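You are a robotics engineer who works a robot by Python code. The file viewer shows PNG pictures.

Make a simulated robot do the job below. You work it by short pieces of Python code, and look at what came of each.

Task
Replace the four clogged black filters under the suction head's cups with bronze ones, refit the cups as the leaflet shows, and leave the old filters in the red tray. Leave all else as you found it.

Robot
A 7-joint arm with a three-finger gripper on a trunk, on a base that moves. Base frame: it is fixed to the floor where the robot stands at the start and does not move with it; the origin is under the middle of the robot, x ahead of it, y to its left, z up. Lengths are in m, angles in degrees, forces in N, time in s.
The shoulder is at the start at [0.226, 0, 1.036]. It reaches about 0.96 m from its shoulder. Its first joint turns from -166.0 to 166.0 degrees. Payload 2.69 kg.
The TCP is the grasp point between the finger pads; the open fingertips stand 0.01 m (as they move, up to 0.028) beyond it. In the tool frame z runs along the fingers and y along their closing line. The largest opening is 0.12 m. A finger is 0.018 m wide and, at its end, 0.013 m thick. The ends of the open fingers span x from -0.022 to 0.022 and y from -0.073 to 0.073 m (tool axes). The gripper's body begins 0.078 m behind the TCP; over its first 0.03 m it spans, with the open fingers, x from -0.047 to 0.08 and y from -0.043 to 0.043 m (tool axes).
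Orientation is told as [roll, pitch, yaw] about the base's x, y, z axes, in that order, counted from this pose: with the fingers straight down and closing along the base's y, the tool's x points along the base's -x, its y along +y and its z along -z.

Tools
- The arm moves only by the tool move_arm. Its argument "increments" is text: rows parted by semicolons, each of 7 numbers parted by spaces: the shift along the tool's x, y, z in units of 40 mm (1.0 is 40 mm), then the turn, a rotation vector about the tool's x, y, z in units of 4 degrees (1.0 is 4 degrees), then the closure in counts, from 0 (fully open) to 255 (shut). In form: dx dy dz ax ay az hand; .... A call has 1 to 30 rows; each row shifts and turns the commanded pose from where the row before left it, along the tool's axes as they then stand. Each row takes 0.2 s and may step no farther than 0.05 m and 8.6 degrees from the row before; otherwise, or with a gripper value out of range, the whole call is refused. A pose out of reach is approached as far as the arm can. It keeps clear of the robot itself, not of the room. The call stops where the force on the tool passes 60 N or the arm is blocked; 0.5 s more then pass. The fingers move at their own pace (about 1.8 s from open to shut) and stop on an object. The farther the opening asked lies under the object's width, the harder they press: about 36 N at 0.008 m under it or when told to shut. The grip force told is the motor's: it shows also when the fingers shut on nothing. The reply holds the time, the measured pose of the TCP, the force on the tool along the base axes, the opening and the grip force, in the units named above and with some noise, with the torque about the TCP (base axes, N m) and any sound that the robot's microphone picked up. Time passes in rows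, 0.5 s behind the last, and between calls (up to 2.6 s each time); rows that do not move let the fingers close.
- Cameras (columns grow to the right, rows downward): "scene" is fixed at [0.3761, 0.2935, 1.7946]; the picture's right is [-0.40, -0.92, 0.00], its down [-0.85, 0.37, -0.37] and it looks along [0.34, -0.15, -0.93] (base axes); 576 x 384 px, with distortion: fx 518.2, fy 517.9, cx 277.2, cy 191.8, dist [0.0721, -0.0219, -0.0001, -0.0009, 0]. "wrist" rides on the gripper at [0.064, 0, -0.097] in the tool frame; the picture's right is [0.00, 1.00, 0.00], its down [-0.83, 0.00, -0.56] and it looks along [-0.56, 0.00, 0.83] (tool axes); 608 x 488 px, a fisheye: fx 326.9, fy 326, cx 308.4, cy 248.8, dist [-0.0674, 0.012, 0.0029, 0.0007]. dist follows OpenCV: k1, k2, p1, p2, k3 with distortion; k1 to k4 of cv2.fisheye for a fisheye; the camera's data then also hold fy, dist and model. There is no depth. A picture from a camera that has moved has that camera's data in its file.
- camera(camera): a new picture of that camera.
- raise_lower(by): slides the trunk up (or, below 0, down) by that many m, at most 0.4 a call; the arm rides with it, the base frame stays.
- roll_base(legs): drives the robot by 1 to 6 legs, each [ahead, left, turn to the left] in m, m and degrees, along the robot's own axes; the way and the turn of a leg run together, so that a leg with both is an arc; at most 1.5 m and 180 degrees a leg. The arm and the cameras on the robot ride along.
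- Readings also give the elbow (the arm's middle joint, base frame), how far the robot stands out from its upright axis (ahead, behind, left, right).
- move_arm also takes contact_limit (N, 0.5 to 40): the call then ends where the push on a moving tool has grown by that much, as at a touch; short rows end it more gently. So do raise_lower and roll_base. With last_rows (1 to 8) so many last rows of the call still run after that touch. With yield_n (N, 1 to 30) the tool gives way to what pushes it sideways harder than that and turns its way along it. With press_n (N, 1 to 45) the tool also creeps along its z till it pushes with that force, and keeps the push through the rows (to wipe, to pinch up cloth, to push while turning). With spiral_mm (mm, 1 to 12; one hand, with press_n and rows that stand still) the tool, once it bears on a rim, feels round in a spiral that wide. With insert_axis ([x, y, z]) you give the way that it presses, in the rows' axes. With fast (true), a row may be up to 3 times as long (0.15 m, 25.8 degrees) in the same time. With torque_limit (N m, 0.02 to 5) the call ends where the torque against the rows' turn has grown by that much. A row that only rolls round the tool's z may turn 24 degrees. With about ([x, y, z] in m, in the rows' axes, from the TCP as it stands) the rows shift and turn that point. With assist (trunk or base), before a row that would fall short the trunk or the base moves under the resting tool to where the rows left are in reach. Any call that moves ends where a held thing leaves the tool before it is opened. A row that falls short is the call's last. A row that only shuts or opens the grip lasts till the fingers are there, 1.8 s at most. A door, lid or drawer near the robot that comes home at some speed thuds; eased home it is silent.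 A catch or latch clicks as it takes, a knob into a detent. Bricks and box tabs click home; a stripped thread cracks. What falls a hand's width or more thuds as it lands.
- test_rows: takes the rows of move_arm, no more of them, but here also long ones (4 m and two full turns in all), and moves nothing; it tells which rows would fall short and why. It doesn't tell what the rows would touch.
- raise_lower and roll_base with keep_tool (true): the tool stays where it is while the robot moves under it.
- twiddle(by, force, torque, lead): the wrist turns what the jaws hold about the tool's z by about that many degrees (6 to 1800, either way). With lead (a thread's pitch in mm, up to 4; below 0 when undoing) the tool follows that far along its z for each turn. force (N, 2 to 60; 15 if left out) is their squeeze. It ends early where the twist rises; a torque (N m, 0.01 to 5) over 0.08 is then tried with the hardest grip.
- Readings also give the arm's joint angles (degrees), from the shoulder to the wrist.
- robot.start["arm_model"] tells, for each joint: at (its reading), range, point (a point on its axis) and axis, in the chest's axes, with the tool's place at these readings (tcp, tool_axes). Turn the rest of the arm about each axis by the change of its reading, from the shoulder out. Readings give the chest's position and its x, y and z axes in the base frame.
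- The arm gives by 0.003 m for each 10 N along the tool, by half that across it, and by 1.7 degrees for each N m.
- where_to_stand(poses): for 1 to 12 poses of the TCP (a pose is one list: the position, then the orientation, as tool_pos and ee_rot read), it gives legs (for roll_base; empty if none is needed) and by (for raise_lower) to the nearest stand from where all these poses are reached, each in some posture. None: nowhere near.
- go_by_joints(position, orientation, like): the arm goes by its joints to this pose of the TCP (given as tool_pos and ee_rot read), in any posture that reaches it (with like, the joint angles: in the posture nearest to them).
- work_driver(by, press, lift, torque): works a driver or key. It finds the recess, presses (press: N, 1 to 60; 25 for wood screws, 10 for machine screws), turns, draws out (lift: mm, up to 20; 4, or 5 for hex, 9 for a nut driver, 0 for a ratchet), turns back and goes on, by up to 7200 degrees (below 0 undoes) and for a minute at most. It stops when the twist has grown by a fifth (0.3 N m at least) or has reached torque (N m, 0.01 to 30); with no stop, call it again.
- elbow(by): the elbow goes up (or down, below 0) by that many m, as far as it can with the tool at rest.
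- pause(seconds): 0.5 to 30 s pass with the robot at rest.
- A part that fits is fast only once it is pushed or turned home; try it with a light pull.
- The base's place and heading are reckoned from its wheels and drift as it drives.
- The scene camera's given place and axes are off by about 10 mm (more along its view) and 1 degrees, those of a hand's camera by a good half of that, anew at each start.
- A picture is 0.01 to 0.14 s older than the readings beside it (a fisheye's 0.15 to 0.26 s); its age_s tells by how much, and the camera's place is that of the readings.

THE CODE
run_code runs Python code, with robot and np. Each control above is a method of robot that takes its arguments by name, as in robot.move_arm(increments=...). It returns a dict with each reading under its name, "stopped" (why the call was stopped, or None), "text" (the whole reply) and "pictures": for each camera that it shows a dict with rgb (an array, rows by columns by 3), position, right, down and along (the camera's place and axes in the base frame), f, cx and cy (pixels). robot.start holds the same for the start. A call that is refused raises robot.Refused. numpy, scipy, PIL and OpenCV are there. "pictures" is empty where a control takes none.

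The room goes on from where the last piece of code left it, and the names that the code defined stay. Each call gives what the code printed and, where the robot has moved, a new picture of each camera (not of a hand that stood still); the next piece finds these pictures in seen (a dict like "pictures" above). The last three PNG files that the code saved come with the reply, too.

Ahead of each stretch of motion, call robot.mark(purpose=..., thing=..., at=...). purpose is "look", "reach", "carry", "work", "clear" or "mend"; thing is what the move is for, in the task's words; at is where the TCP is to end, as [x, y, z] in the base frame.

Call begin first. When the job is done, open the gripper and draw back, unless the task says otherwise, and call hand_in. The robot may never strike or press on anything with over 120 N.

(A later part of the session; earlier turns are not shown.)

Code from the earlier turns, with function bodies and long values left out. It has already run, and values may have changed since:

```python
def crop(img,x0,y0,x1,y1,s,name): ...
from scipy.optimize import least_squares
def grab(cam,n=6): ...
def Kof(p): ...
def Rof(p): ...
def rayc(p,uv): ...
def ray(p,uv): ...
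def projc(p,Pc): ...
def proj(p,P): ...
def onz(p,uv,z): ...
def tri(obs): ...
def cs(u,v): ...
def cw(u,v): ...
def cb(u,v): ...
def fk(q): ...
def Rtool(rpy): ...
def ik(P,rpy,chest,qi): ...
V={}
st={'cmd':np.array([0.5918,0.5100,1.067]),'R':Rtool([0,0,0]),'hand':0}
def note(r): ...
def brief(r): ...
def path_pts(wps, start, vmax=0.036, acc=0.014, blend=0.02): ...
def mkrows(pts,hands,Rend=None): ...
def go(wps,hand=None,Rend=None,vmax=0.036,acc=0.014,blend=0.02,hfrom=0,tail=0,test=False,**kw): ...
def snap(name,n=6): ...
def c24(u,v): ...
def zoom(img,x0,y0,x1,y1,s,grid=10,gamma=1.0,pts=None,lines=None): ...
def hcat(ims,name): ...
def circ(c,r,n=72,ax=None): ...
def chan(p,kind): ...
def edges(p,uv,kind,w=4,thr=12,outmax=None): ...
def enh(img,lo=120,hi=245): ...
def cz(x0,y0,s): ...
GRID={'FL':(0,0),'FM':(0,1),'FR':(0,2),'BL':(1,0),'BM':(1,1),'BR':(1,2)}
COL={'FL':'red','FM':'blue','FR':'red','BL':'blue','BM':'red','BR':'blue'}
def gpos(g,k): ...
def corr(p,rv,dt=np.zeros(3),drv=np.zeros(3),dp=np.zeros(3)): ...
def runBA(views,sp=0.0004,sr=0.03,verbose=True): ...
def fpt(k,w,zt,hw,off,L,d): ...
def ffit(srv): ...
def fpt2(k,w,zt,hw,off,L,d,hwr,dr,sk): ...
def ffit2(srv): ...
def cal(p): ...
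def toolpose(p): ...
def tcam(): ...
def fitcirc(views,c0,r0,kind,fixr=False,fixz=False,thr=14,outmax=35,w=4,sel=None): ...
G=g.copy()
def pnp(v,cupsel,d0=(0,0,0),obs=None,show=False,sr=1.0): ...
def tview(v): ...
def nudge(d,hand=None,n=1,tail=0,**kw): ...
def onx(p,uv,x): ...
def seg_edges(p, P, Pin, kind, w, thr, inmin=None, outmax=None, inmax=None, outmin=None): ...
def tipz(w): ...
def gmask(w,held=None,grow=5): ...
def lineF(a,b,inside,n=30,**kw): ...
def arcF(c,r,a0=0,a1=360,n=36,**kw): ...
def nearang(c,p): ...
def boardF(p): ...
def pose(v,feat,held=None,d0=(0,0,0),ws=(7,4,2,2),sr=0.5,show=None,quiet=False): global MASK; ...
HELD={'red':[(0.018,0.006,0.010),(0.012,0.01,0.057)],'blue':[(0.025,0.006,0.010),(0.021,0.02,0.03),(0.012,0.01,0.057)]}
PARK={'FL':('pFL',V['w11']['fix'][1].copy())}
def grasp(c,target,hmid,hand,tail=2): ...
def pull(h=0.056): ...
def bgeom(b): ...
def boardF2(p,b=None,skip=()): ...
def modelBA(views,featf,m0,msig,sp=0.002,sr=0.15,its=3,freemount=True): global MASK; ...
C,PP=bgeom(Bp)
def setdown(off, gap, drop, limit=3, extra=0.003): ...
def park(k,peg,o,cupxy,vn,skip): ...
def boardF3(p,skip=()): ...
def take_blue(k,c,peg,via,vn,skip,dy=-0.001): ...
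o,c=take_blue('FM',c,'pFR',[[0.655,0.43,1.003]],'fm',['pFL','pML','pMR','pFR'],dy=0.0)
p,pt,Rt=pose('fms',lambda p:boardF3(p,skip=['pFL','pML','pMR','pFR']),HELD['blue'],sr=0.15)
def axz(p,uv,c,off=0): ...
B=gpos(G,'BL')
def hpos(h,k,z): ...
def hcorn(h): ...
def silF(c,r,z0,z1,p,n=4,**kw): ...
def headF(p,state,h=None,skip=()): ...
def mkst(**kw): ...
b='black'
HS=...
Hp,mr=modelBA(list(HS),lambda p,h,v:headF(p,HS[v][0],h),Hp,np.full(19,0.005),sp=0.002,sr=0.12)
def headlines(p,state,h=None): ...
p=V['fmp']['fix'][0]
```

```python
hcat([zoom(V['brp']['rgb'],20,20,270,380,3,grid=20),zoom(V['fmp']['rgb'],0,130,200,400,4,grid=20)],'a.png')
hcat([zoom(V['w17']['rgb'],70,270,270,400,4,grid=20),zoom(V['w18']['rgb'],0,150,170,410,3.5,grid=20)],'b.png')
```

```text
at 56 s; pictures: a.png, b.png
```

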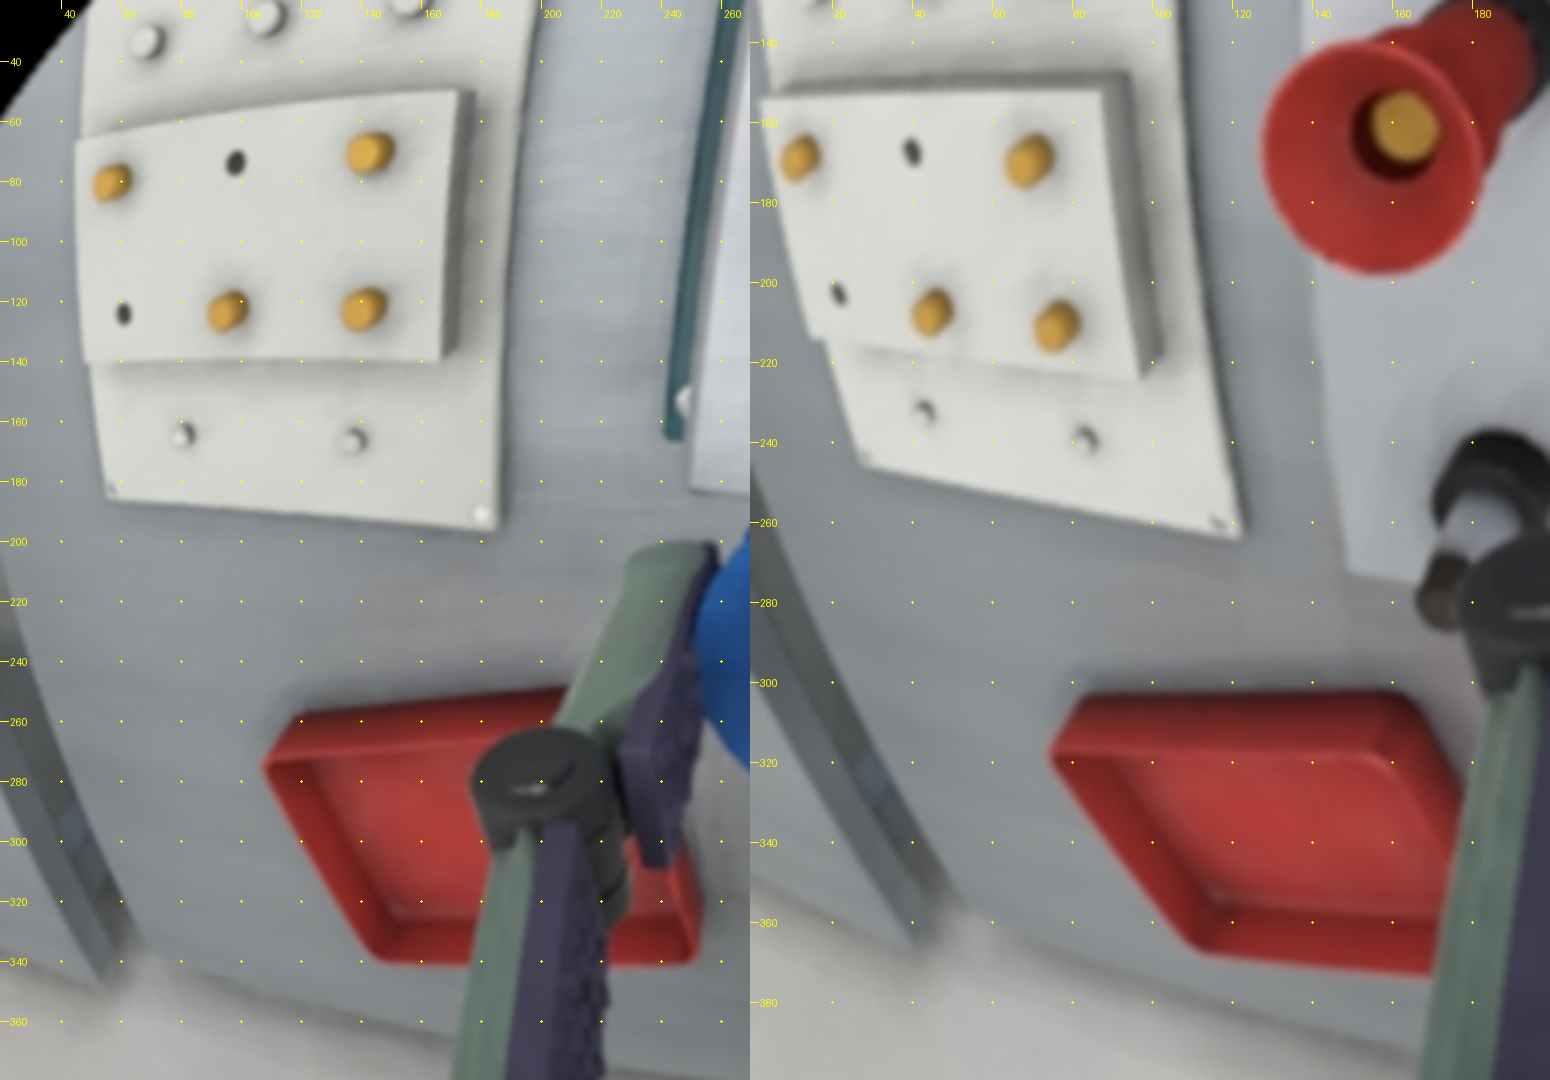

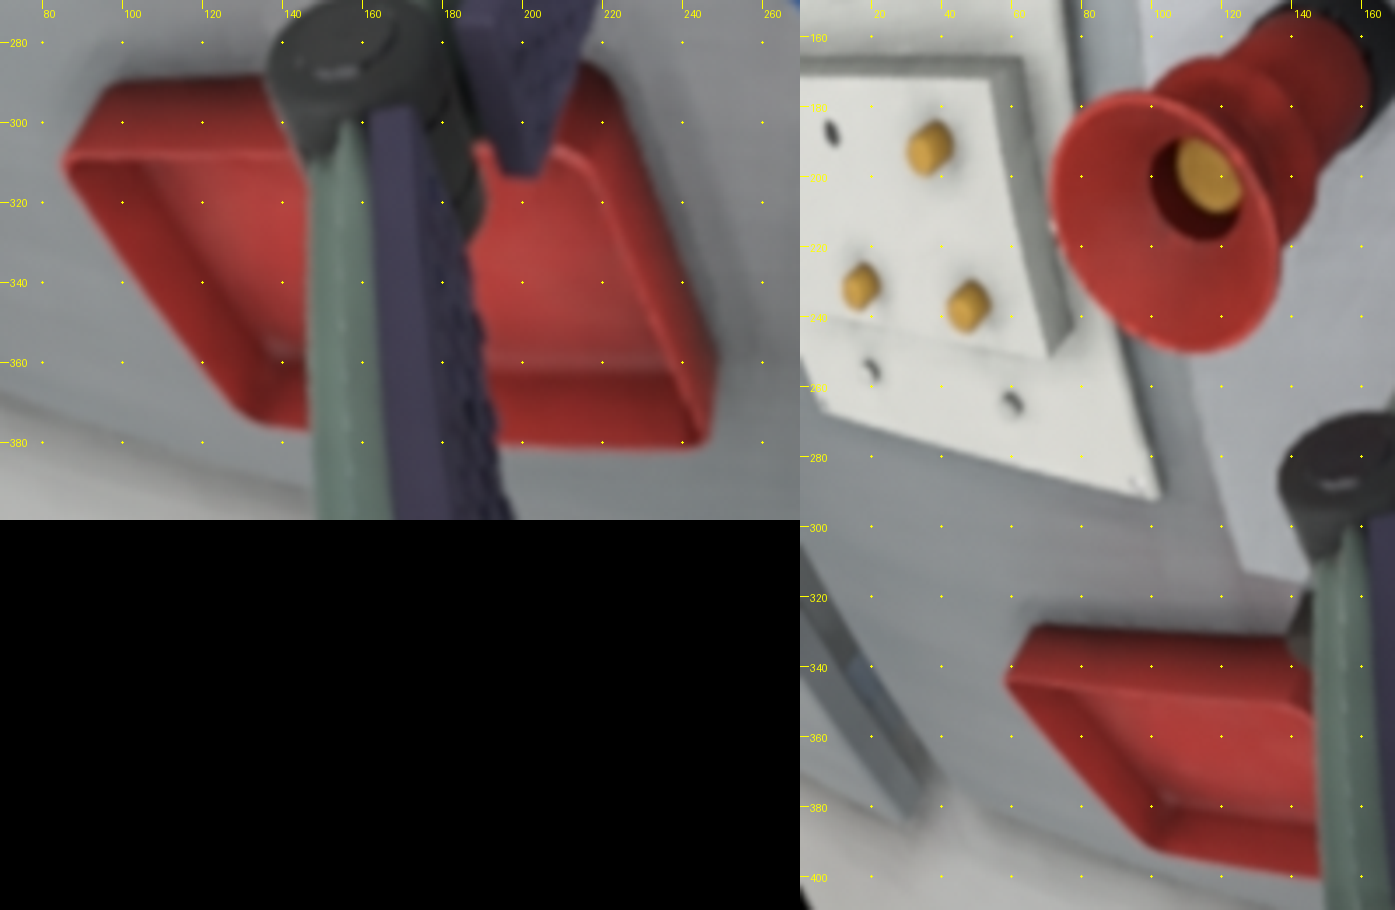

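```python
fx=lambda v:V[v]['fix'][0]
T3={'tray near right top':{'w17':(85,309),'brp':(107,274),'fmp':(74,318),'w18':(58,344)},
'tray near right bottom':{'w17':(97,291),'brp':(118,258),'fmp':(83,303),'w18':(66,328)},
'tray far right top':{'w17':(132,375),'brp':(145,339),'fmp':(111,366),'w18':(100,392)},
'tray far left top':{'w17':(246,381),'brp':(251,340)},'tray near left top':{'w17':(215,309),'fmp':(157,319)},
'floor far right':{'w17':(138,359),'brp':(151,324),'fmp':(116,354),'w18':(104,379)},
'blockFL':{'w17':(138,51.5),'brp':(172,49.5),'fmp':(87.5,152),'w18':(53.5,172)},'blockBL':{'w17':(135,164.5),'brp':(166.5,140),'fmp':(97,224.5),'w18':(70.5,252)},'blockBR':{'w17':(11,162.5),'brp':(47.5,140),'fmp':(14.5,214)},'blockFR':{'brp':(44.5,67),'fmp':(1.5,154)},
'h1':{'w17':(57,84.5),'brp':(98,74),'fmp':(40,167.5),'w18':(8.5,187.5)},'h2':{'w17':(22.3,144.3),'brp':(60.7,124),'fmp':(21.5,203)},
'g1':{'w17':(100.5,80.5),'brp':(140.7,71),'fmp':(67.3,171.5),'w18':(34,194.5)},'g3':{'w17':(101,146),'brp':(139,124),'fmp':(74.5,212.5),'w18':(46,239.5)}}
for k,o in T3.items():
    X_,e=tri([(fx(v),uv) for v,uv in o.items()]);print(k,X_,np.abs(e).max())
robot.mark(purpose='clear',thing='blue cup on its peg',at=list(st['cmd']+[0,0,0.05]))
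r=nudge([0,0,0],hand=112)
B=hpos(Hp,'FL',0.951)
robot.mark(purpose='reach',thing='black filter, front left',at=list(B))
r=go([st['cmd']+[0,0,0.075],[0.662,0.39,0.985],[B[0],B[1]-0.001,0.985],[B[0],B[1]-0.001,0.957]],hand=190,hfrom=4,blend=0.035)
HST=mkst(FL=b,BL=b,BR=b,FM=b)
snap('f1');p,pt,Rt=pose('f1',lambda p:headF(p,HST),None,sr=0.12);o=Rt.T@(hpos(Hp,'FL',Hp[14])-pt);print(o)
zoom(p['rgb'],230,130,400,300,5,grid=0,lines=headlines(p,HST)).save('a.png')
```

```text
tray near right top [ 0.8848 -0.1495  0.8502] 0.4
tray near right bottom [ 0.8813 -0.1453  0.8208] 0.7
tray far right top [ 1.0057 -0.1351  0.8506] 1.1
tray far left top [0.9873 0.0278 0.8526] 0.0
tray near left top [0.8609 0.0176 0.8564] 1.5
floor far right [ 0.9966 -0.1288  0.8282] 1.1
blockFL [ 0.6463 -0.0173  0.8406] 0.3
blockBL [ 0.7316 -0.0311  0.8408] 0.7
blockBR [ 0.706  -0.1885  0.8423] 0.4
blockFR [ 0.6208 -0.179   0.8392] 0.3
h1 [ 0.6515 -0.0997  0.8411] 0.2
h2 [ 0.6923 -0.1623  0.8412] 0.3
g1 [ 0.6606 -0.0453  0.8502] 0.7
g3 [ 0.7106 -0.0543  0.8485] 1.2
t 57.2 | tool_pos [0.6578, 0.4872, 0.8771] | ee_rot [0.0, 0.0, 0.1] | ft_force [-0.2, 0.5, -0.3] | ft_torque [0.03, -0.01, 0.03] | width 0.0672 | grasp_force 0.0 | stopped None
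    ['mean force: [-0.05, -0.01, 0.51]', "joints allow a turn about the tool's z of: [180.0, -160.0]"]
t 59.7 | tool_pos [0.6631, 0.2952, 0.9578] | ee_rot [0.2, -0.1, 0.1] | ft_force [-0.1, -0.3, 0.4] | ft_torque [0.03, -0.01, 0.05] | width 0.0298 | grasp_force 0.3 | stopped None
    ["joints allow a turn about the tool's z of: [210.0, -20.0]"]
f1 tcp [0.6646 0.2939 0.9605] rpy [ 0.21 -0.1   0.08] -cmd [-1.   0.1  3.5] -read [ 1.4 -1.7  1.7] med px 0.2 166
[-0.001   0.0008  0.0296]
at 60 s; pictures: scene, wrist, a.png
```

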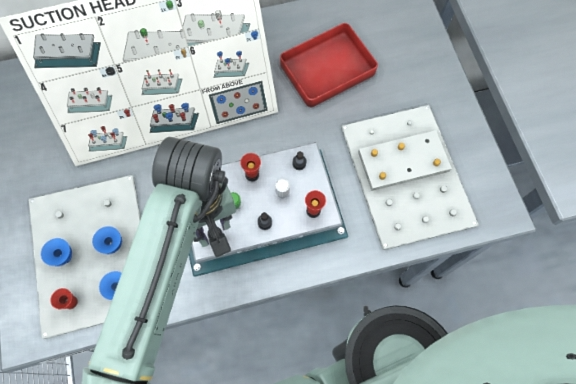

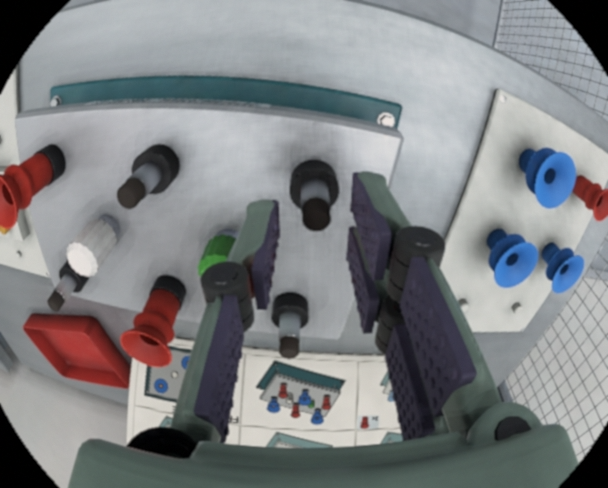

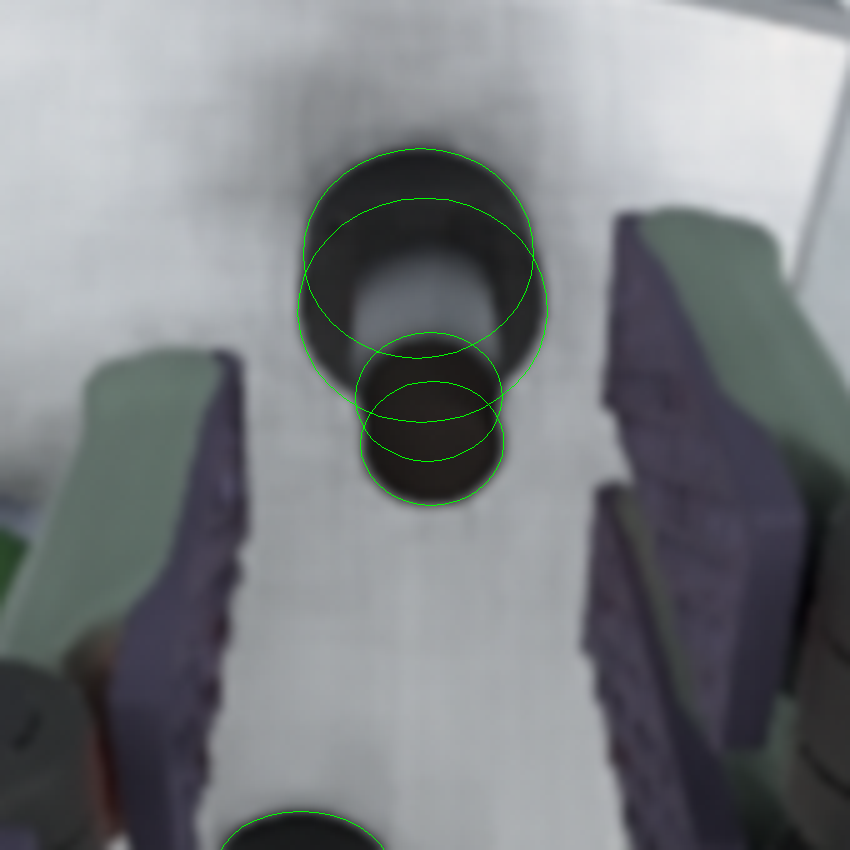

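```python
def pinch(o,target=(0.0002,0.0007,0.020),hmid=208,hand=255):
    d=st['R']@(np.array(o[:3])-np.array(target));c=st['cmd']
    rows,p,R=mkrows([c+d*[1,1,0.6],c+d,c+d,c+d],[hmid,hmid,hand,hand])
    r=note(robot.move_arm(increments='; '.join(rows)));st.update(cmd=p,hand=hand);brief(r);return r
r=pinch(o)
snap('f2');p,pt,Rt=pose('f2',lambda p:headF(p,HST),None,sr=0.12);o=Rt.T@(hpos(Hp,'FL',Hp[14])-pt);print(o)
zoom(p['rgb'],260,150,380,270,7,grid=0,lines=headlines(p,HST),gamma=0.6).save('a.png')
```

```text
t 61.3 | tool_pos [0.6658, 0.2947, 0.9483] | ee_rot [0.1, -0.1, 0.1] | ft_force [0.5, 0.4, 0.2] | ft_torque [-0.08, -0.08, -0.18] | width 0.013 | grasp_force 35.8 | stopped None
    ['mean force: [0.04, 0.84, 0.11]', "joints allow a turn about the tool's z of: [210.0, -20.0]"]
f2 tcp [0.6666 0.2946 0.9477] rpy [ 0.14 -0.15  0.02] -cmd [-0.2  0.7  0.3] -read [ 0.5 -1.5 -0.9] med px 0.16 102
[0.001  0.0002 0.0167]
at 61 s; pictures: scene, wrist, a.png
```

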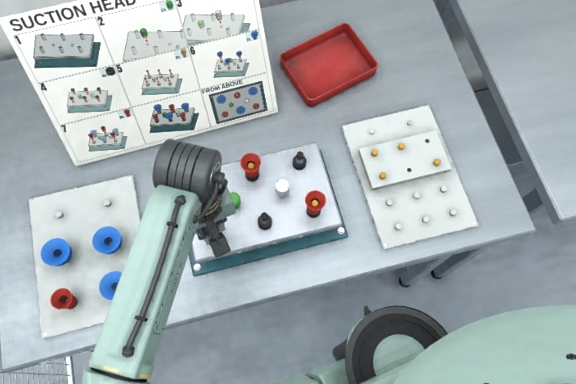

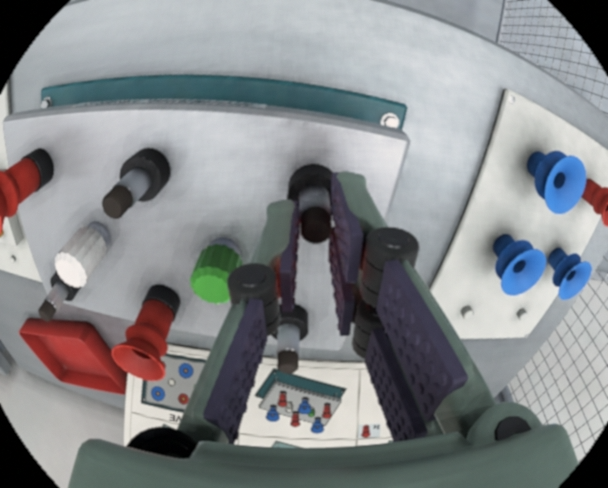

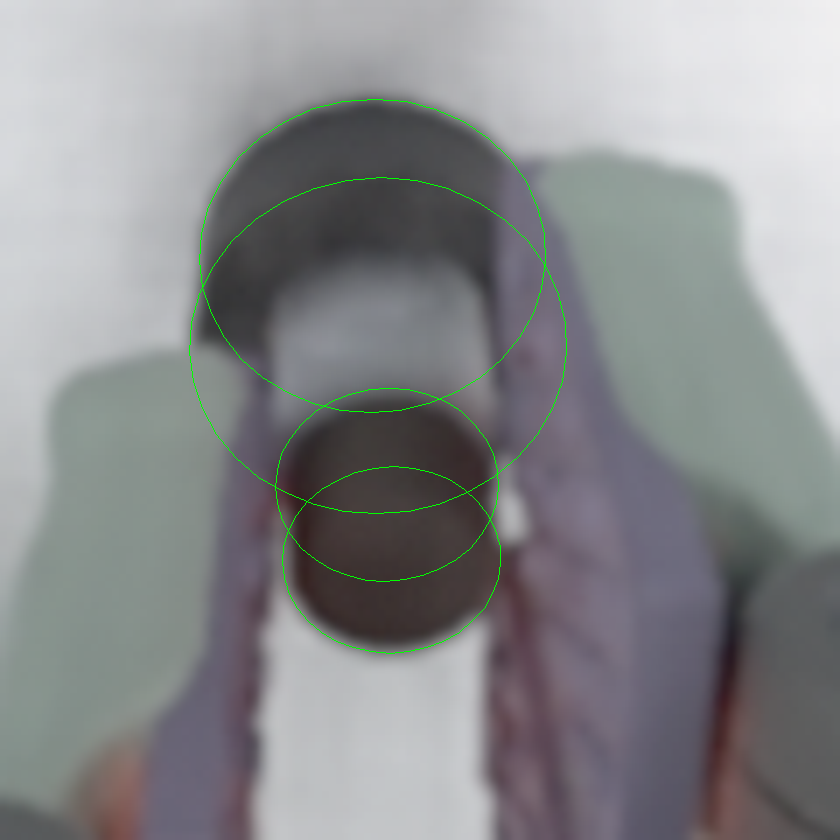

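```python
robot.mark(purpose='mend',thing='black filter, front left',at=list(st['cmd']+[0,0,0.0036]))
c=st['cmd'];d=np.array([-0.0005,0,0.0038])
rows,p_,R_=mkrows([c,c+d,c+d,c+d,c+d],[218,218,218,255,255])
r=note(robot.move_arm(increments='; '.join(rows)));st.update(cmd=p_,hand=255);brief(r)
snap('f3');p,pt,Rt=pose('f3',lambda p:headF(p,HST),None,sr=0.12);o=Rt.T@(hpos(Hp,'FL',Hp[14])-pt);print(o)
zoom(p['rgb'],260,150,380,270,6,grid=0,gamma=0.6).save('a.png')
```

```text
t 63.5 | tool_pos [0.6652, 0.2953, 0.9522] | ee_rot [0.1, -0.1, 0.1] | ft_force [0.6, 0.3, -0.1] | ft_torque [-0.02, 0.0, -0.05] | width 0.0114 | grasp_force 35.7 | stopped None
    ['mean force: [0.23, -0.16, 0.1]', "joints allow a turn about the tool's z of: [210.0, -20.0]"]
f3 tcp [0.6664 0.2942 0.9519] rpy [ 0.12 -0.11 -0.02] -cmd [0.1 0.2 0.7] -read [-0.  -2.  -1.1] med px 0.14 113
[0.0008 0.0006 0.021 ]
at 64 s; pictures: scene, wrist, a.png
```

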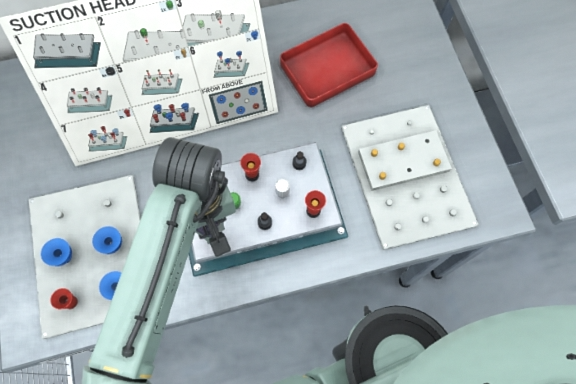

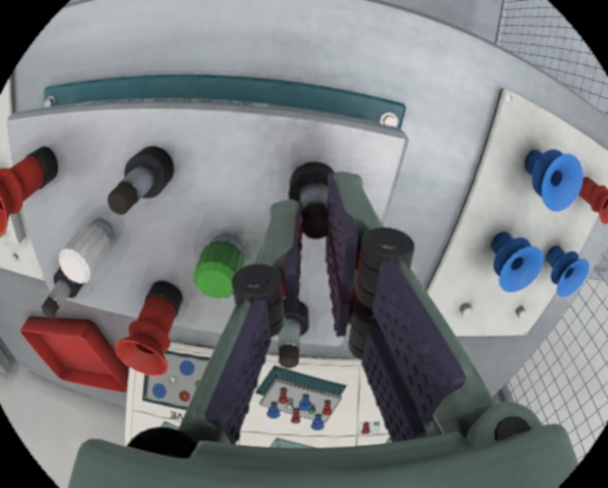

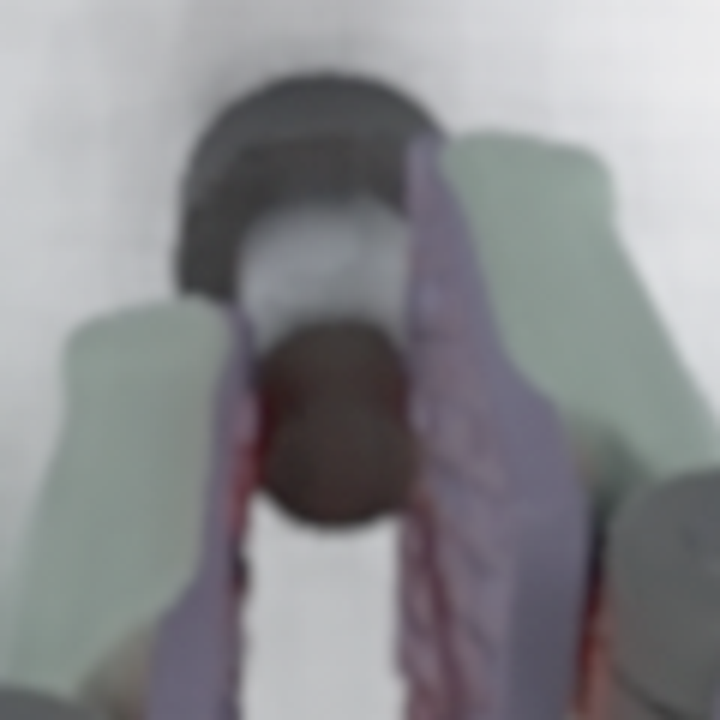

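```python
robot.mark(purpose='work',thing='black filter, front left: pull it out',at=list(st['cmd']+[0,0,0.04]))
FILCMD={'FL':st['cmd'].copy()}
def pullf(h=0.04):
    c=st['cmd'];pts=[c+[0,0,z] for z in (0.002,0.005,0.009,0.015,0.025,0.035,h)]
    rows,p,R=mkrows(pts,[st['hand']]*len(pts));r=note(robot.move_arm(increments='; '.join(rows)));st.update(cmd=p)
    if r['stopped']: st['cmd']=np.array(r['tool_pos'])
    brief(r);return r
r=pullf()
HST['FL']='empty'
HELD['f']=[(0.0065,0.019,0.03),(0.004,0.03,0.045)]
snap('f4')['held']='f';p,pt,Rt=pose('f4',lambda p:headF(p,HST),HELD['f'],sr=0.12);o=Rt.T@(hpos(Hp,'FL',Hp[12])-pt);print(o)
zoom(p['rgb'],260,125,380,255,7,grid=10,gamma=0.6).save('a.png')
```

```text
t 65.3 | tool_pos [0.6658, 0.294, 0.9931] | ee_rot [0.1, -0.1, 0.1] | ft_force [-0.1, 0.4, -0.7] | ft_torque [0.0, 0.0, 0.04] | width 0.0113 | grasp_force 36.0 | stopped None
    ["joints allow a turn about the tool's z of: [210.0, -10.0]"]
f4 tcp [0.6672 0.2946 0.9922] rpy [ 0.18 -0.13  0.05] -cmd [0.9 0.6 0.9] -read [ 1.1 -1.6 -1.8] med px 0.16 178
[0.0017 0.0001 0.07  ]
at 65 s; pictures: scene, wrist, a.png
```

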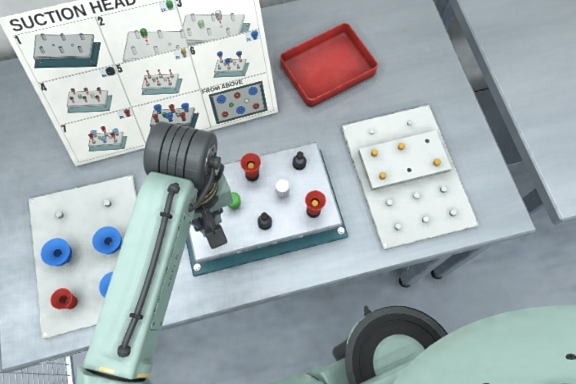

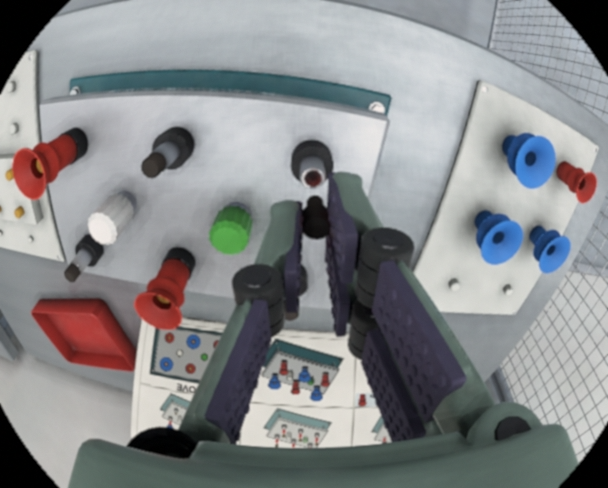

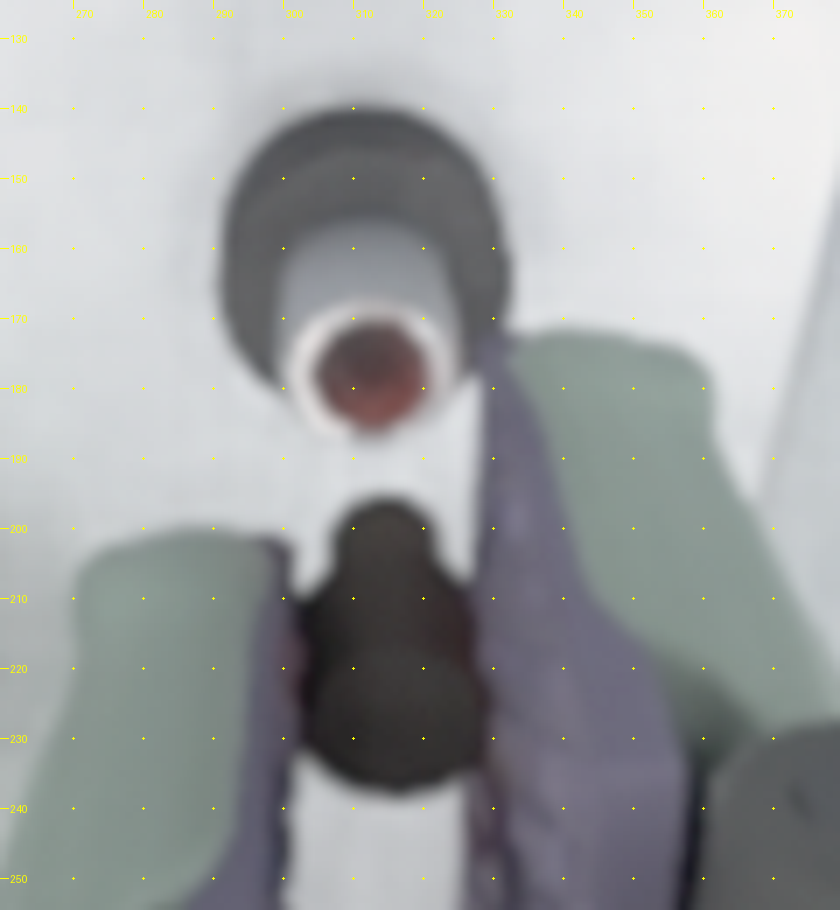

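```python
T=tview('f4');print('tip',onx(T,(314.5,195.3),0.0008+0.0034),'width',np.linalg.norm(onz(T,(307,203),0.04)-onz(T,(322,203),0.04)))
pp=V['f4']['fix'][0];print('bore',np.linalg.norm(onz(pp,(304.3,178),Hp[12])-onz(pp,(321.3,178),Hp[12])),onz(pp,(312.8,178),Hp[12]),hpos(Hp,'FL',Hp[12]))
D=np.array([0.915,-0.10,0.868])
robot.mark(purpose='carry',thing='old black filter to the red tray',at=list(D))
r=go([[0.70,0.25,1.012],[0.80,0.07,1.005],[D[0],D[1],0.95],[D[0],D[1],0.882]],blend=0.05)
print(r['elbow'],r['joint angles'])
r=nudge([0,0,-0.02],n=5,contact_limit=2)
snap('t1')
```

```text
tip [0.0042 0.0004 0.0425] width 0.006924249856271167
bore 0.009231383981679579 [0.6656 0.2951 0.9222] [0.6656 0.2948 0.9222]
t 69.2 | tool_pos [0.914, -0.099, 0.8819] | ee_rot [0.1, -0.1, 0.1] | ft_force [-0.3, 0.2, 0.0] | ft_torque [-0.01, -0.03, -0.01] | width 0.0113 | grasp_force 35.8 | stopped None
    ["joints allow a turn about the tool's z of: [230.0, -120.0]"]
[0.7095, 0.1963, 1.1101] [-13.3, 103.1, 93.9, 74.3, -103.6, -90.0, -60.5]
t 71.0 | tool_pos [0.9146, -0.0981, 0.8661] | ee_rot [0.1, -0.1, 0.1] | ft_force [-0.5, 0.4, 0.9] | ft_torque [-0.01, -0.01, 0.01] | width 0.0113 | grasp_force 35.7 | stopped stopped in row 5: the force on the tool changed by as much as was asked; the commanded pose now lies on the row's line, as far along as the tool got
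    ["joints allow a turn about the tool's z of: [230.0, -110.0]", "stopped in row 5: the force on the tool changed by as much as was asked; the commanded pose now lies on the row's line, as far along as the tool got"]
at 71 s; pictures: scene, wrist
```

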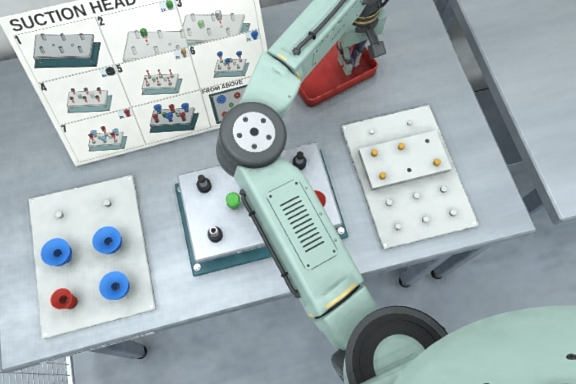

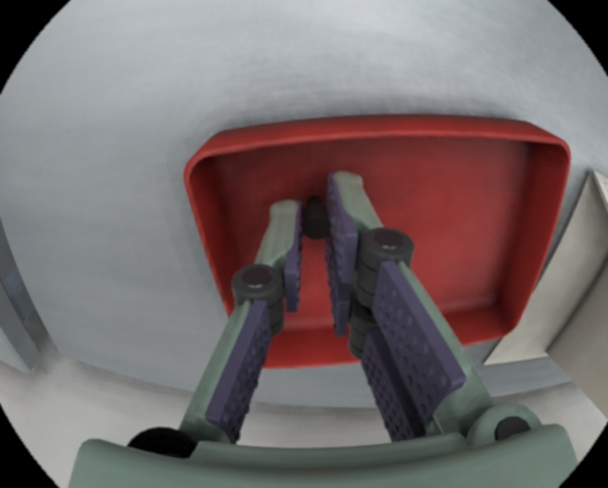

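```python
st['cmd']=np.array([0.915,-0.10,0.8655])
# block model: 0 x,1 y (g1), 2 top z, 3 yaw, 4 px, 5 py, 6 head r, 7 head h, 8 hole r, 9..12 edges front, back, left, right
Kp=np.array([0.6603,-0.0452,0.841,np.radians(-9.1),0.050,0.055,0.006,0.009,0.0042,-0.018,0.068,0.025,-0.135])
KG={'g1':(0,0),'h1':(0,1),'g2':(0,2),'g3':(1,0),'g4':(1,1),'h2':(1,2)}
def kpos(m,k,dz=0):
    i,j=KG[k];y=m[3];return np.array([m[0]+i*m[4]*np.cos(y)+j*m[5]*np.sin(y),m[1]+i*m[4]*np.sin(y)-j*m[5]*np.cos(y),m[2]+dz])
def blockF(p,full,m=None,skip=()):
    m=Kp if m is None else m;F=[]
    e1=np.array([np.cos(m[3]),np.sin(m[3]),0]);e2=np.array([-np.sin(m[3]),np.cos(m[3]),0]);o=m[:3]
    C=[o+a*e1+b*e2 for a,b in((m[9],m[12]),(m[9],m[11]),(m[10],m[11]),(m[10],m[12]))];cen=np.mean(C,0)
    for i in range(4):
        a,b=C[i],C[(i+1)%4];mid=(a+b)/2
        if (p['position']-mid)[:2]@(mid-cen)[:2]/np.linalg.norm((mid-cen)[:2])>0.015: F.append(lineF(a,b,cen,kind='light',thr=6,inmin=150,n=14))
    for k in KG:
        if k in skip: continue
        c=kpos(m,k);a=nearang(c,p)
        if k in full:
            F.append(arcF(kpos(m,k,m[7]),m[6],a+95,a+265,n=12,kind='gold',thr=10,outmax=35))
            F.append(arcF(c,m[6],a-85,a+85,n=12,kind='gold',thr=8,outmax=35))
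        else: F.append(arcF(c,m[8],n=16,kind='dark',thr=12,outmax=130))
    return F
def blocklines(p,full):
    L=[]
    for k in KG:
        for dz,rr in ([(0,Kp[6]),(Kp[7],Kp[6])] if k in full else [(0,Kp[8])]):
            u=proj(p,circ(kpos(Kp,k,dz),rr,36));L.append(np.r_[u,u[:1]])
    return L
FULL={'g1','g2','g3','g4'}
robot.mark(purpose='clear',thing='old filter in the red tray',at=[0.915,-0.10,0.91])
r=nudge([0,0,0],hand=190)
B=kpos(Kp,'g4',0.038);print(B)
robot.mark(purpose='reach',thing='bronze filter',at=list(B-[0,0,0.008]))
r=go([st['cmd']+[0,0,0.055],[B[0],B[1],0.92],B],blend=0.03,tail=2)
snap('k1');p,pt,Rt=pose('k1',lambda p:blockF(p,FULL),None,sr=0.15,ws=(9,6,3,2,2));o=Rt.T@(kpos(Kp,'g4',Kp[7])-pt);print(o)
zoom(p['rgb'],150,40,480,300,4,grid=0,lines=blocklines(p,FULL)).save('a.png')
```

```text
t 71.8 | tool_pos [0.9145, -0.098, 0.8661] | ee_rot [0.1, -0.1, 0.1] | ft_force [0.0, -0.3, 0.6] | ft_torque [0.03, -0.03, 0.0] | width 0.0304 | grasp_force 0.1 | stopped None
    ['mean force: [0.1, -0.11, 0.1]', "joints allow a turn about the tool's z of: [230.0, -110.0]"]
[ 0.701  -0.1074  0.879 ]
t 74.6 | tool_pos [0.6993, -0.1079, 0.8807] | ee_rot [0.1, -0.1, 0.1] | ft_force [0.3, -0.1, 0.0] | ft_torque [-0.02, 0.01, -0.01] | width 0.0304 | grasp_force 0.1 | stopped None
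    ['mean force: [-0.6, -0.25, -0.09]', "joints allow a turn about the tool's z of: [260.0, -80.0]"]
k1 tcp [ 0.7018 -0.1099  0.8783] rpy [ 0.12 -0.08 -0.  ] -cmd [ 0.9 -2.5 -0.7] -read [ 1.3 -4.  -3. ] med px 0.17 112
[0.0009 0.0024 0.0284]
at 75 s; pictures: scene, wrist, a.png
```

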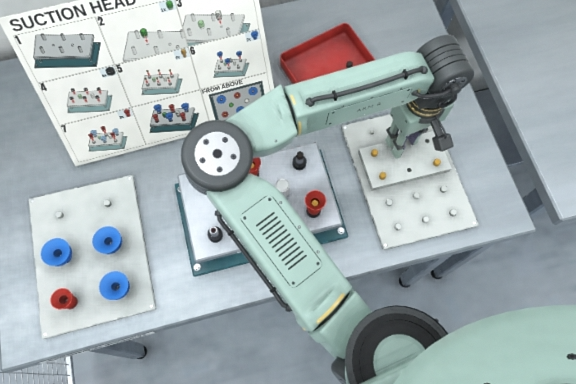

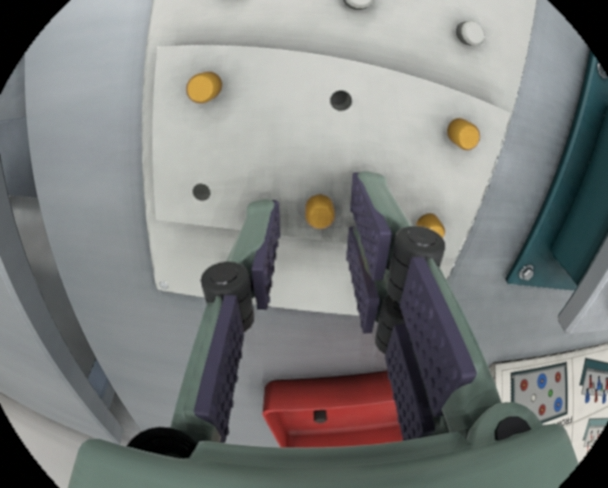

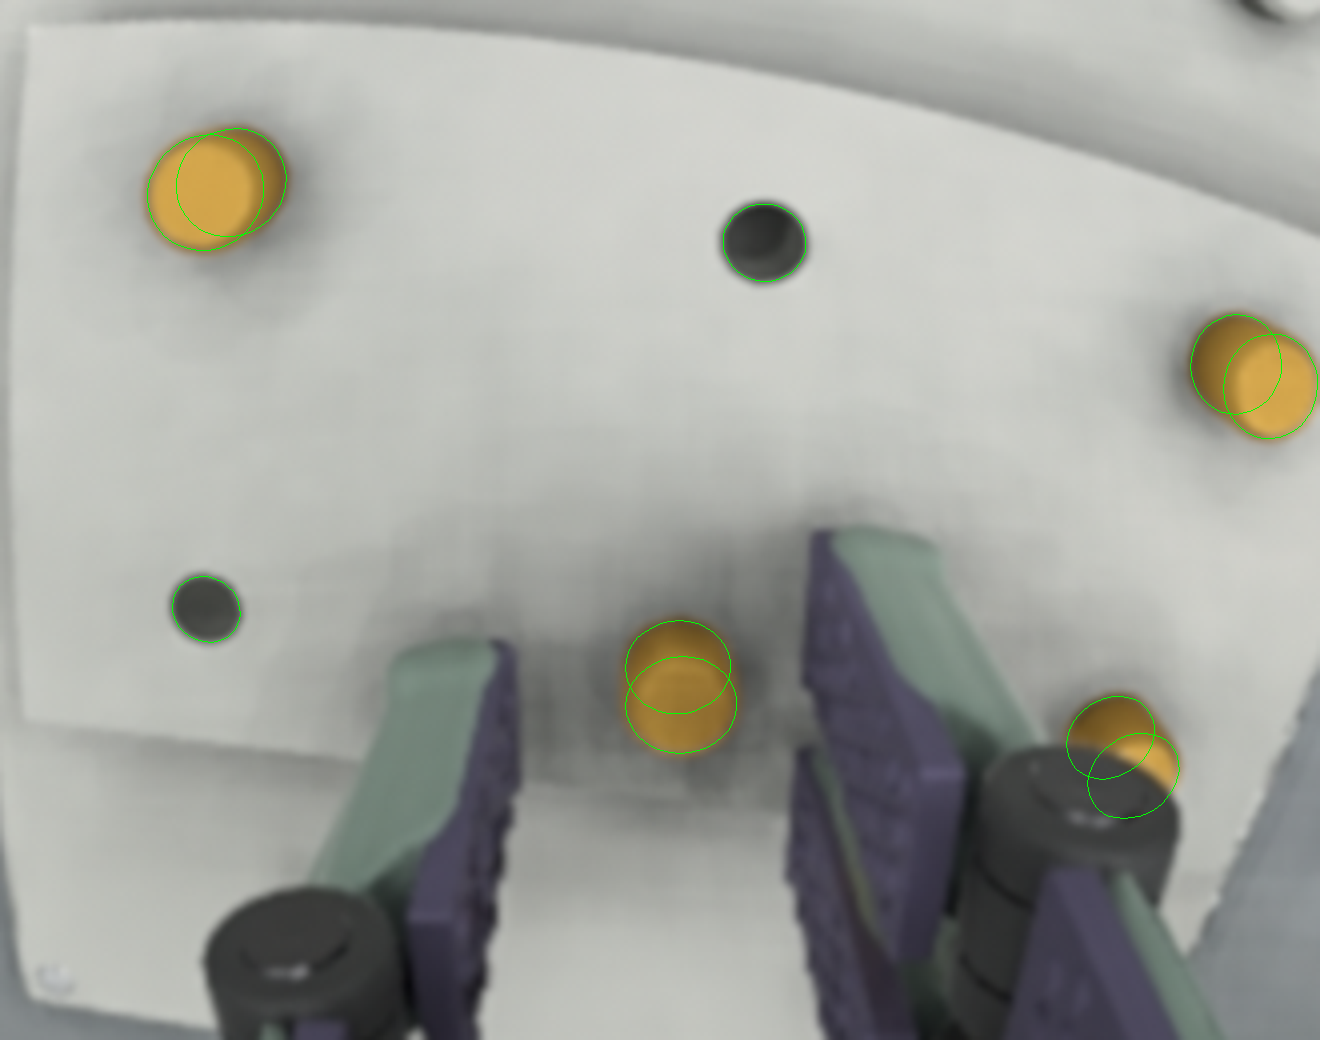

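```python
r=pinch(o,target=(0.0004,0.0004,0.0208))
snap('k2');p,pt,Rt=pose('k2',lambda p:blockF(p,FULL,skip=['g4']),None,sr=0.15);o=Rt.T@(kpos(Kp,'g4',Kp[7])-pt);print(o)
if 0.010<r['width']<0.0125 and abs(r['ft_force'][2])<4:
    robot.mark(purpose='carry',thing='bronze filter to the front-left stem',at=list(hpos(Hp,'FL',0.952)))
    r=pullf(0.04);FULL.discard('g4')
    snap('k3')['held']='f'
    hcat([zoom(V['k2']['rgb'],285,180,345,250,9,grid=10),zoom(V['k3']['rgb'],285,180,345,250,9,grid=10)],'a.png')
```

```text
t 76.4 | tool_pos [0.6994, -0.1053, 0.8728] | ee_rot [0.1, -0.1, 0.1] | ft_force [0.0, 0.0, -0.9] | ft_torque [-0.02, -0.01, -0.06] | width 0.0112 | grasp_force 35.9 | stopped None
    ['mean force: [-0.37, -0.08, -0.48]', "joints allow a turn about the tool's z of: [270.0, -80.0]"]
k2 tcp [ 0.7007 -0.1079  0.8706] rpy [ 0.13 -0.08  0.  ] -cmd [ 0.2 -2.4 -0.8] -read [-0.2 -2.1 -1.5] med px 0.18 93
[-0.0003  0.0004  0.0206]
t 78.1 | tool_pos [0.7004, -0.1052, 0.9119] | ee_rot [0.1, -0.1, 0.1] | ft_force [0.1, -0.2, -0.2] | ft_torque [0.01, 0.0, 0.02] | width 0.0105 | grasp_force 36.0 | stopped None
    ["joints allow a turn about the tool's z of: [270.0, -80.0]"]
at 78 s; pictures: scene, wrist, a.png
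```

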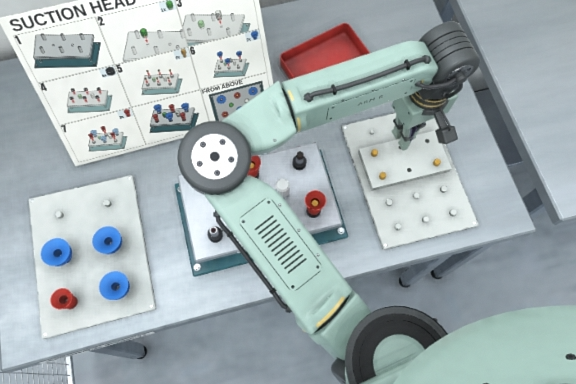

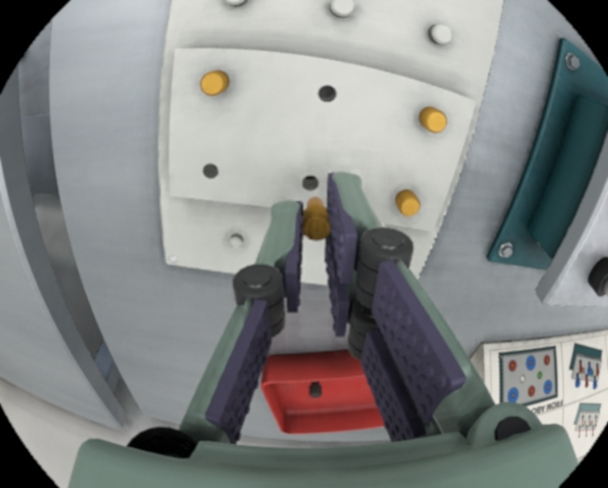

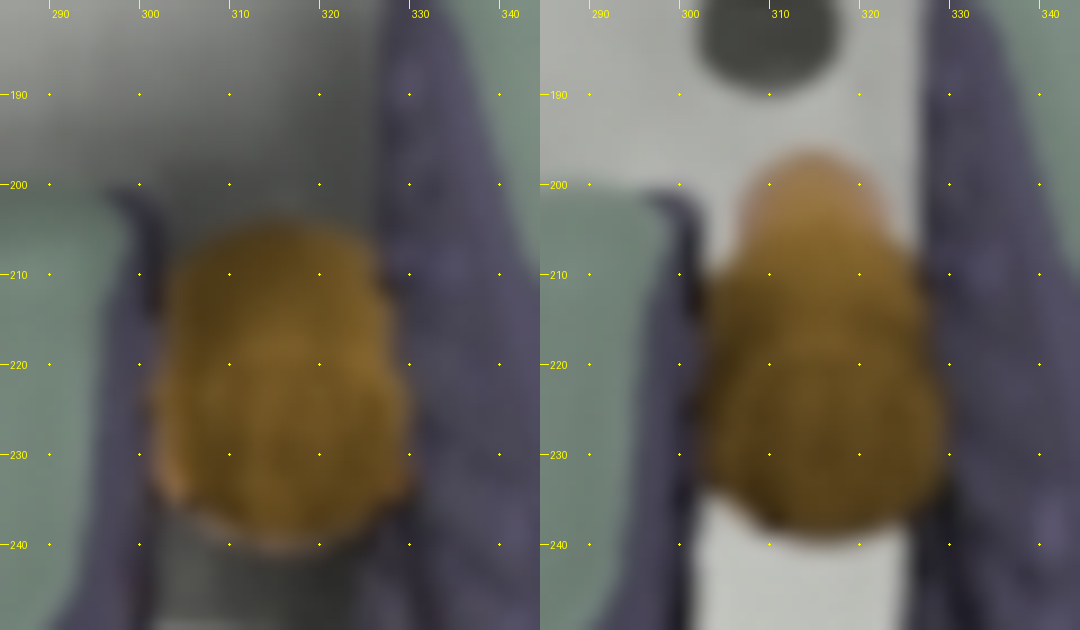

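```python
def heldfilter(v,ztop):
    # shank tip and head top in the tool frame
    global MASK
    MASK=None;T=tview(v);out=[]
    for z,rr,a0,a1 in ((ztop+0.0215,0.0035,-70,70),(ztop,0.006,130,230)):
        c=np.array([0.0004,0.0004,z])
        for it in range(3):
            F=arcF(c,rr,a0,a1,n=12,kind='gold',thr=4);e=seg_edges(T,w=3,**F);i=[t[0] for t in e];q=np.array([t[1] for t in e]);n=np.array([t[2] for t in e]);P=F['P'][i,0]
            s=least_squares(lambda d:np.sum((proj(T,P+[d[0],d[1],0])-q)*n,1),[0,0],x_scale=0.001,loss='soft_l1',f_scale=0.3);c=c+[*s.x,0]
        out.append(c)
    return out
def headF(p,state,h=None,skip=(),_old=headF):
    h=Hp if h is None else h;F=_old(p,state,h,skip)
    for k in GRID:
        if state[k]=='empty' and k not in skip: F.append(arcF(hpos(h,k,h[12]),0.0046,n=14,kind='dark',thr=10,outmax=130))
    return F
def to_stem(k,vn,via,ztop,d=(0,0,0)):
    B=hpos(Hp,k,Hp[12]+ztop+0.0215+0.005)+d
    r=go(via+[[B[0],B[1],1.005],B],blend=0.03,tail=2)
    snap(vn)['held']='f';p,pt,Rt=pose(vn,lambda p:headF(p,HST),HELD['f'],sr=0.12);o=Rt.T@(hpos(Hp,k,Hp[12])-pt)
    tip,top=heldfilter(vn,ztop);print('bore',o,'tip',tip,'top',top)
    zoom(p['rgb'],270,140,360,250,6,grid=0,lines=[proj(p,circ(hpos(Hp,k,Hp[12]),0.0046)),proj(tcam(),circ(tip,0.0035))]).save('a.png')
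    return o,tip
print(heldfilter('k3',0.0206))
o,tip=to_stem('FL','i1',[[0.695,-0.07,0.995],[0.68,0.10,1.01]],0.0206,d=(0,-0.0005,0))
```

```text
[array([-0.0001,  0.0006,  0.0421]), array([0.    , 0.0008, 0.0206])]
t 81.8 | tool_pos [0.663, 0.2942, 0.9681] | ee_rot [0.1, -0.1, 0.1] | ft_force [-0.1, 0.1, -0.5] | ft_torque [0.01, -0.01, 0.0] | width 0.0105 | grasp_force 35.8 | stopped None
    ['mean force: [0.32, 0.1, -0.51]', "joints allow a turn about the tool's z of: [210.0, -40.0]"]
i1 tcp [0.665  0.2942 0.9686] rpy [ 0.16 -0.05  0.03] -cmd [-0.6 -0.2 -0.7] -read [ 0.2 -1.8 -2.2] med px 0.16 140
bore [-0.0006  0.0005  0.0464] tip [-0.0002  0.0005  0.0421] top [-0.0004  0.0008  0.0206]
at 82 s; pictures: scene, wrist, a.png
```

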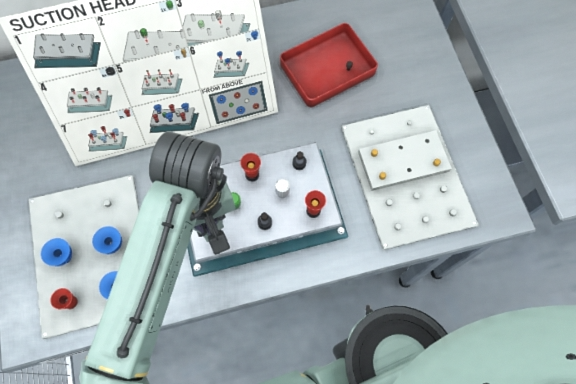

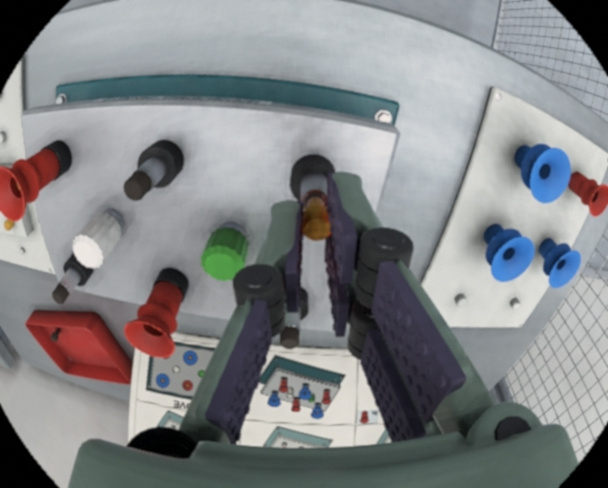

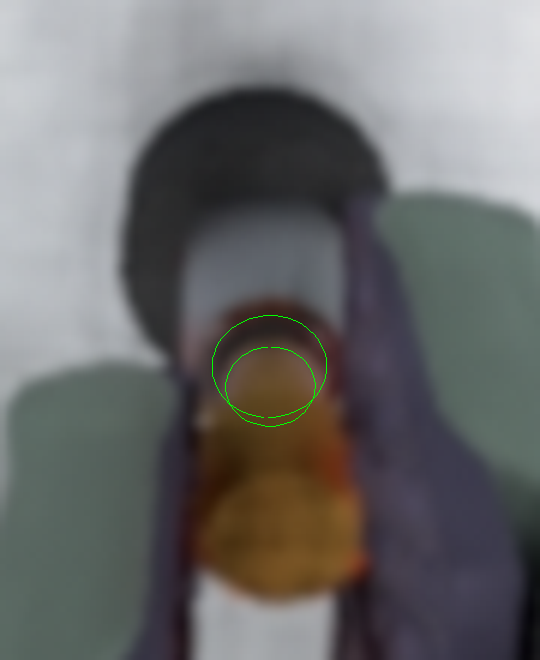

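```python
def insertf(k,o,tip,ztop,vn,off=None):
    off=(o-tip)[:2] if off is None else off
    r=setdown(off,0.002,o[2]-ztop-0.009,limit=4,extra=0.004)
    snap(vn)['held']='f';p,pt,Rt=pose(vn,lambda p:headF(p,HST,skip=()),HELD['f'],sr=0.12);o=Rt.T@(hpos(Hp,k,Hp[12])-pt);print('stem top in tool',o,'expected z',ztop+0.009)
    zoom(p['rgb'],270,150,360,260,6,grid=0).save('a.png')
    return o
o=insertf('FL',o,tip,0.0206,'i2',off=(-0.0002,0))
```

```text
t 83.9 | tool_pos [0.665, 0.2945, 0.9525] | ee_rot [0.1, -0.1, 0.1] | ft_force [-0.3, -0.3, -0.1] | ft_torque [-0.03, -0.03, -0.01] | width 0.0105 | grasp_force 35.9 | stopped stopped in row 7: the force on the tool changed by as much as was asked; the commanded pose now lies on the row's line, as far along as the tool got
    ["joints allow a turn about the tool's z of: [210.0, -50.0]", "stopped in row 7: the force on the tool changed by as much as was asked; the commanded pose now lies on the row's line, as far along as the tool got"]
i2 tcp [0.6656 0.2938 0.9518] rpy [ 0.12 -0.13  0.01] -cmd [-0.3 -0.6 -0.7] -read [ 1.3 -1.2 -0.3] med px 0.16 111
stem top in tool [-0.      0.001   0.0296] expected z 0.0296
at 84 s; pictures: scene, wrist, a.png
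```

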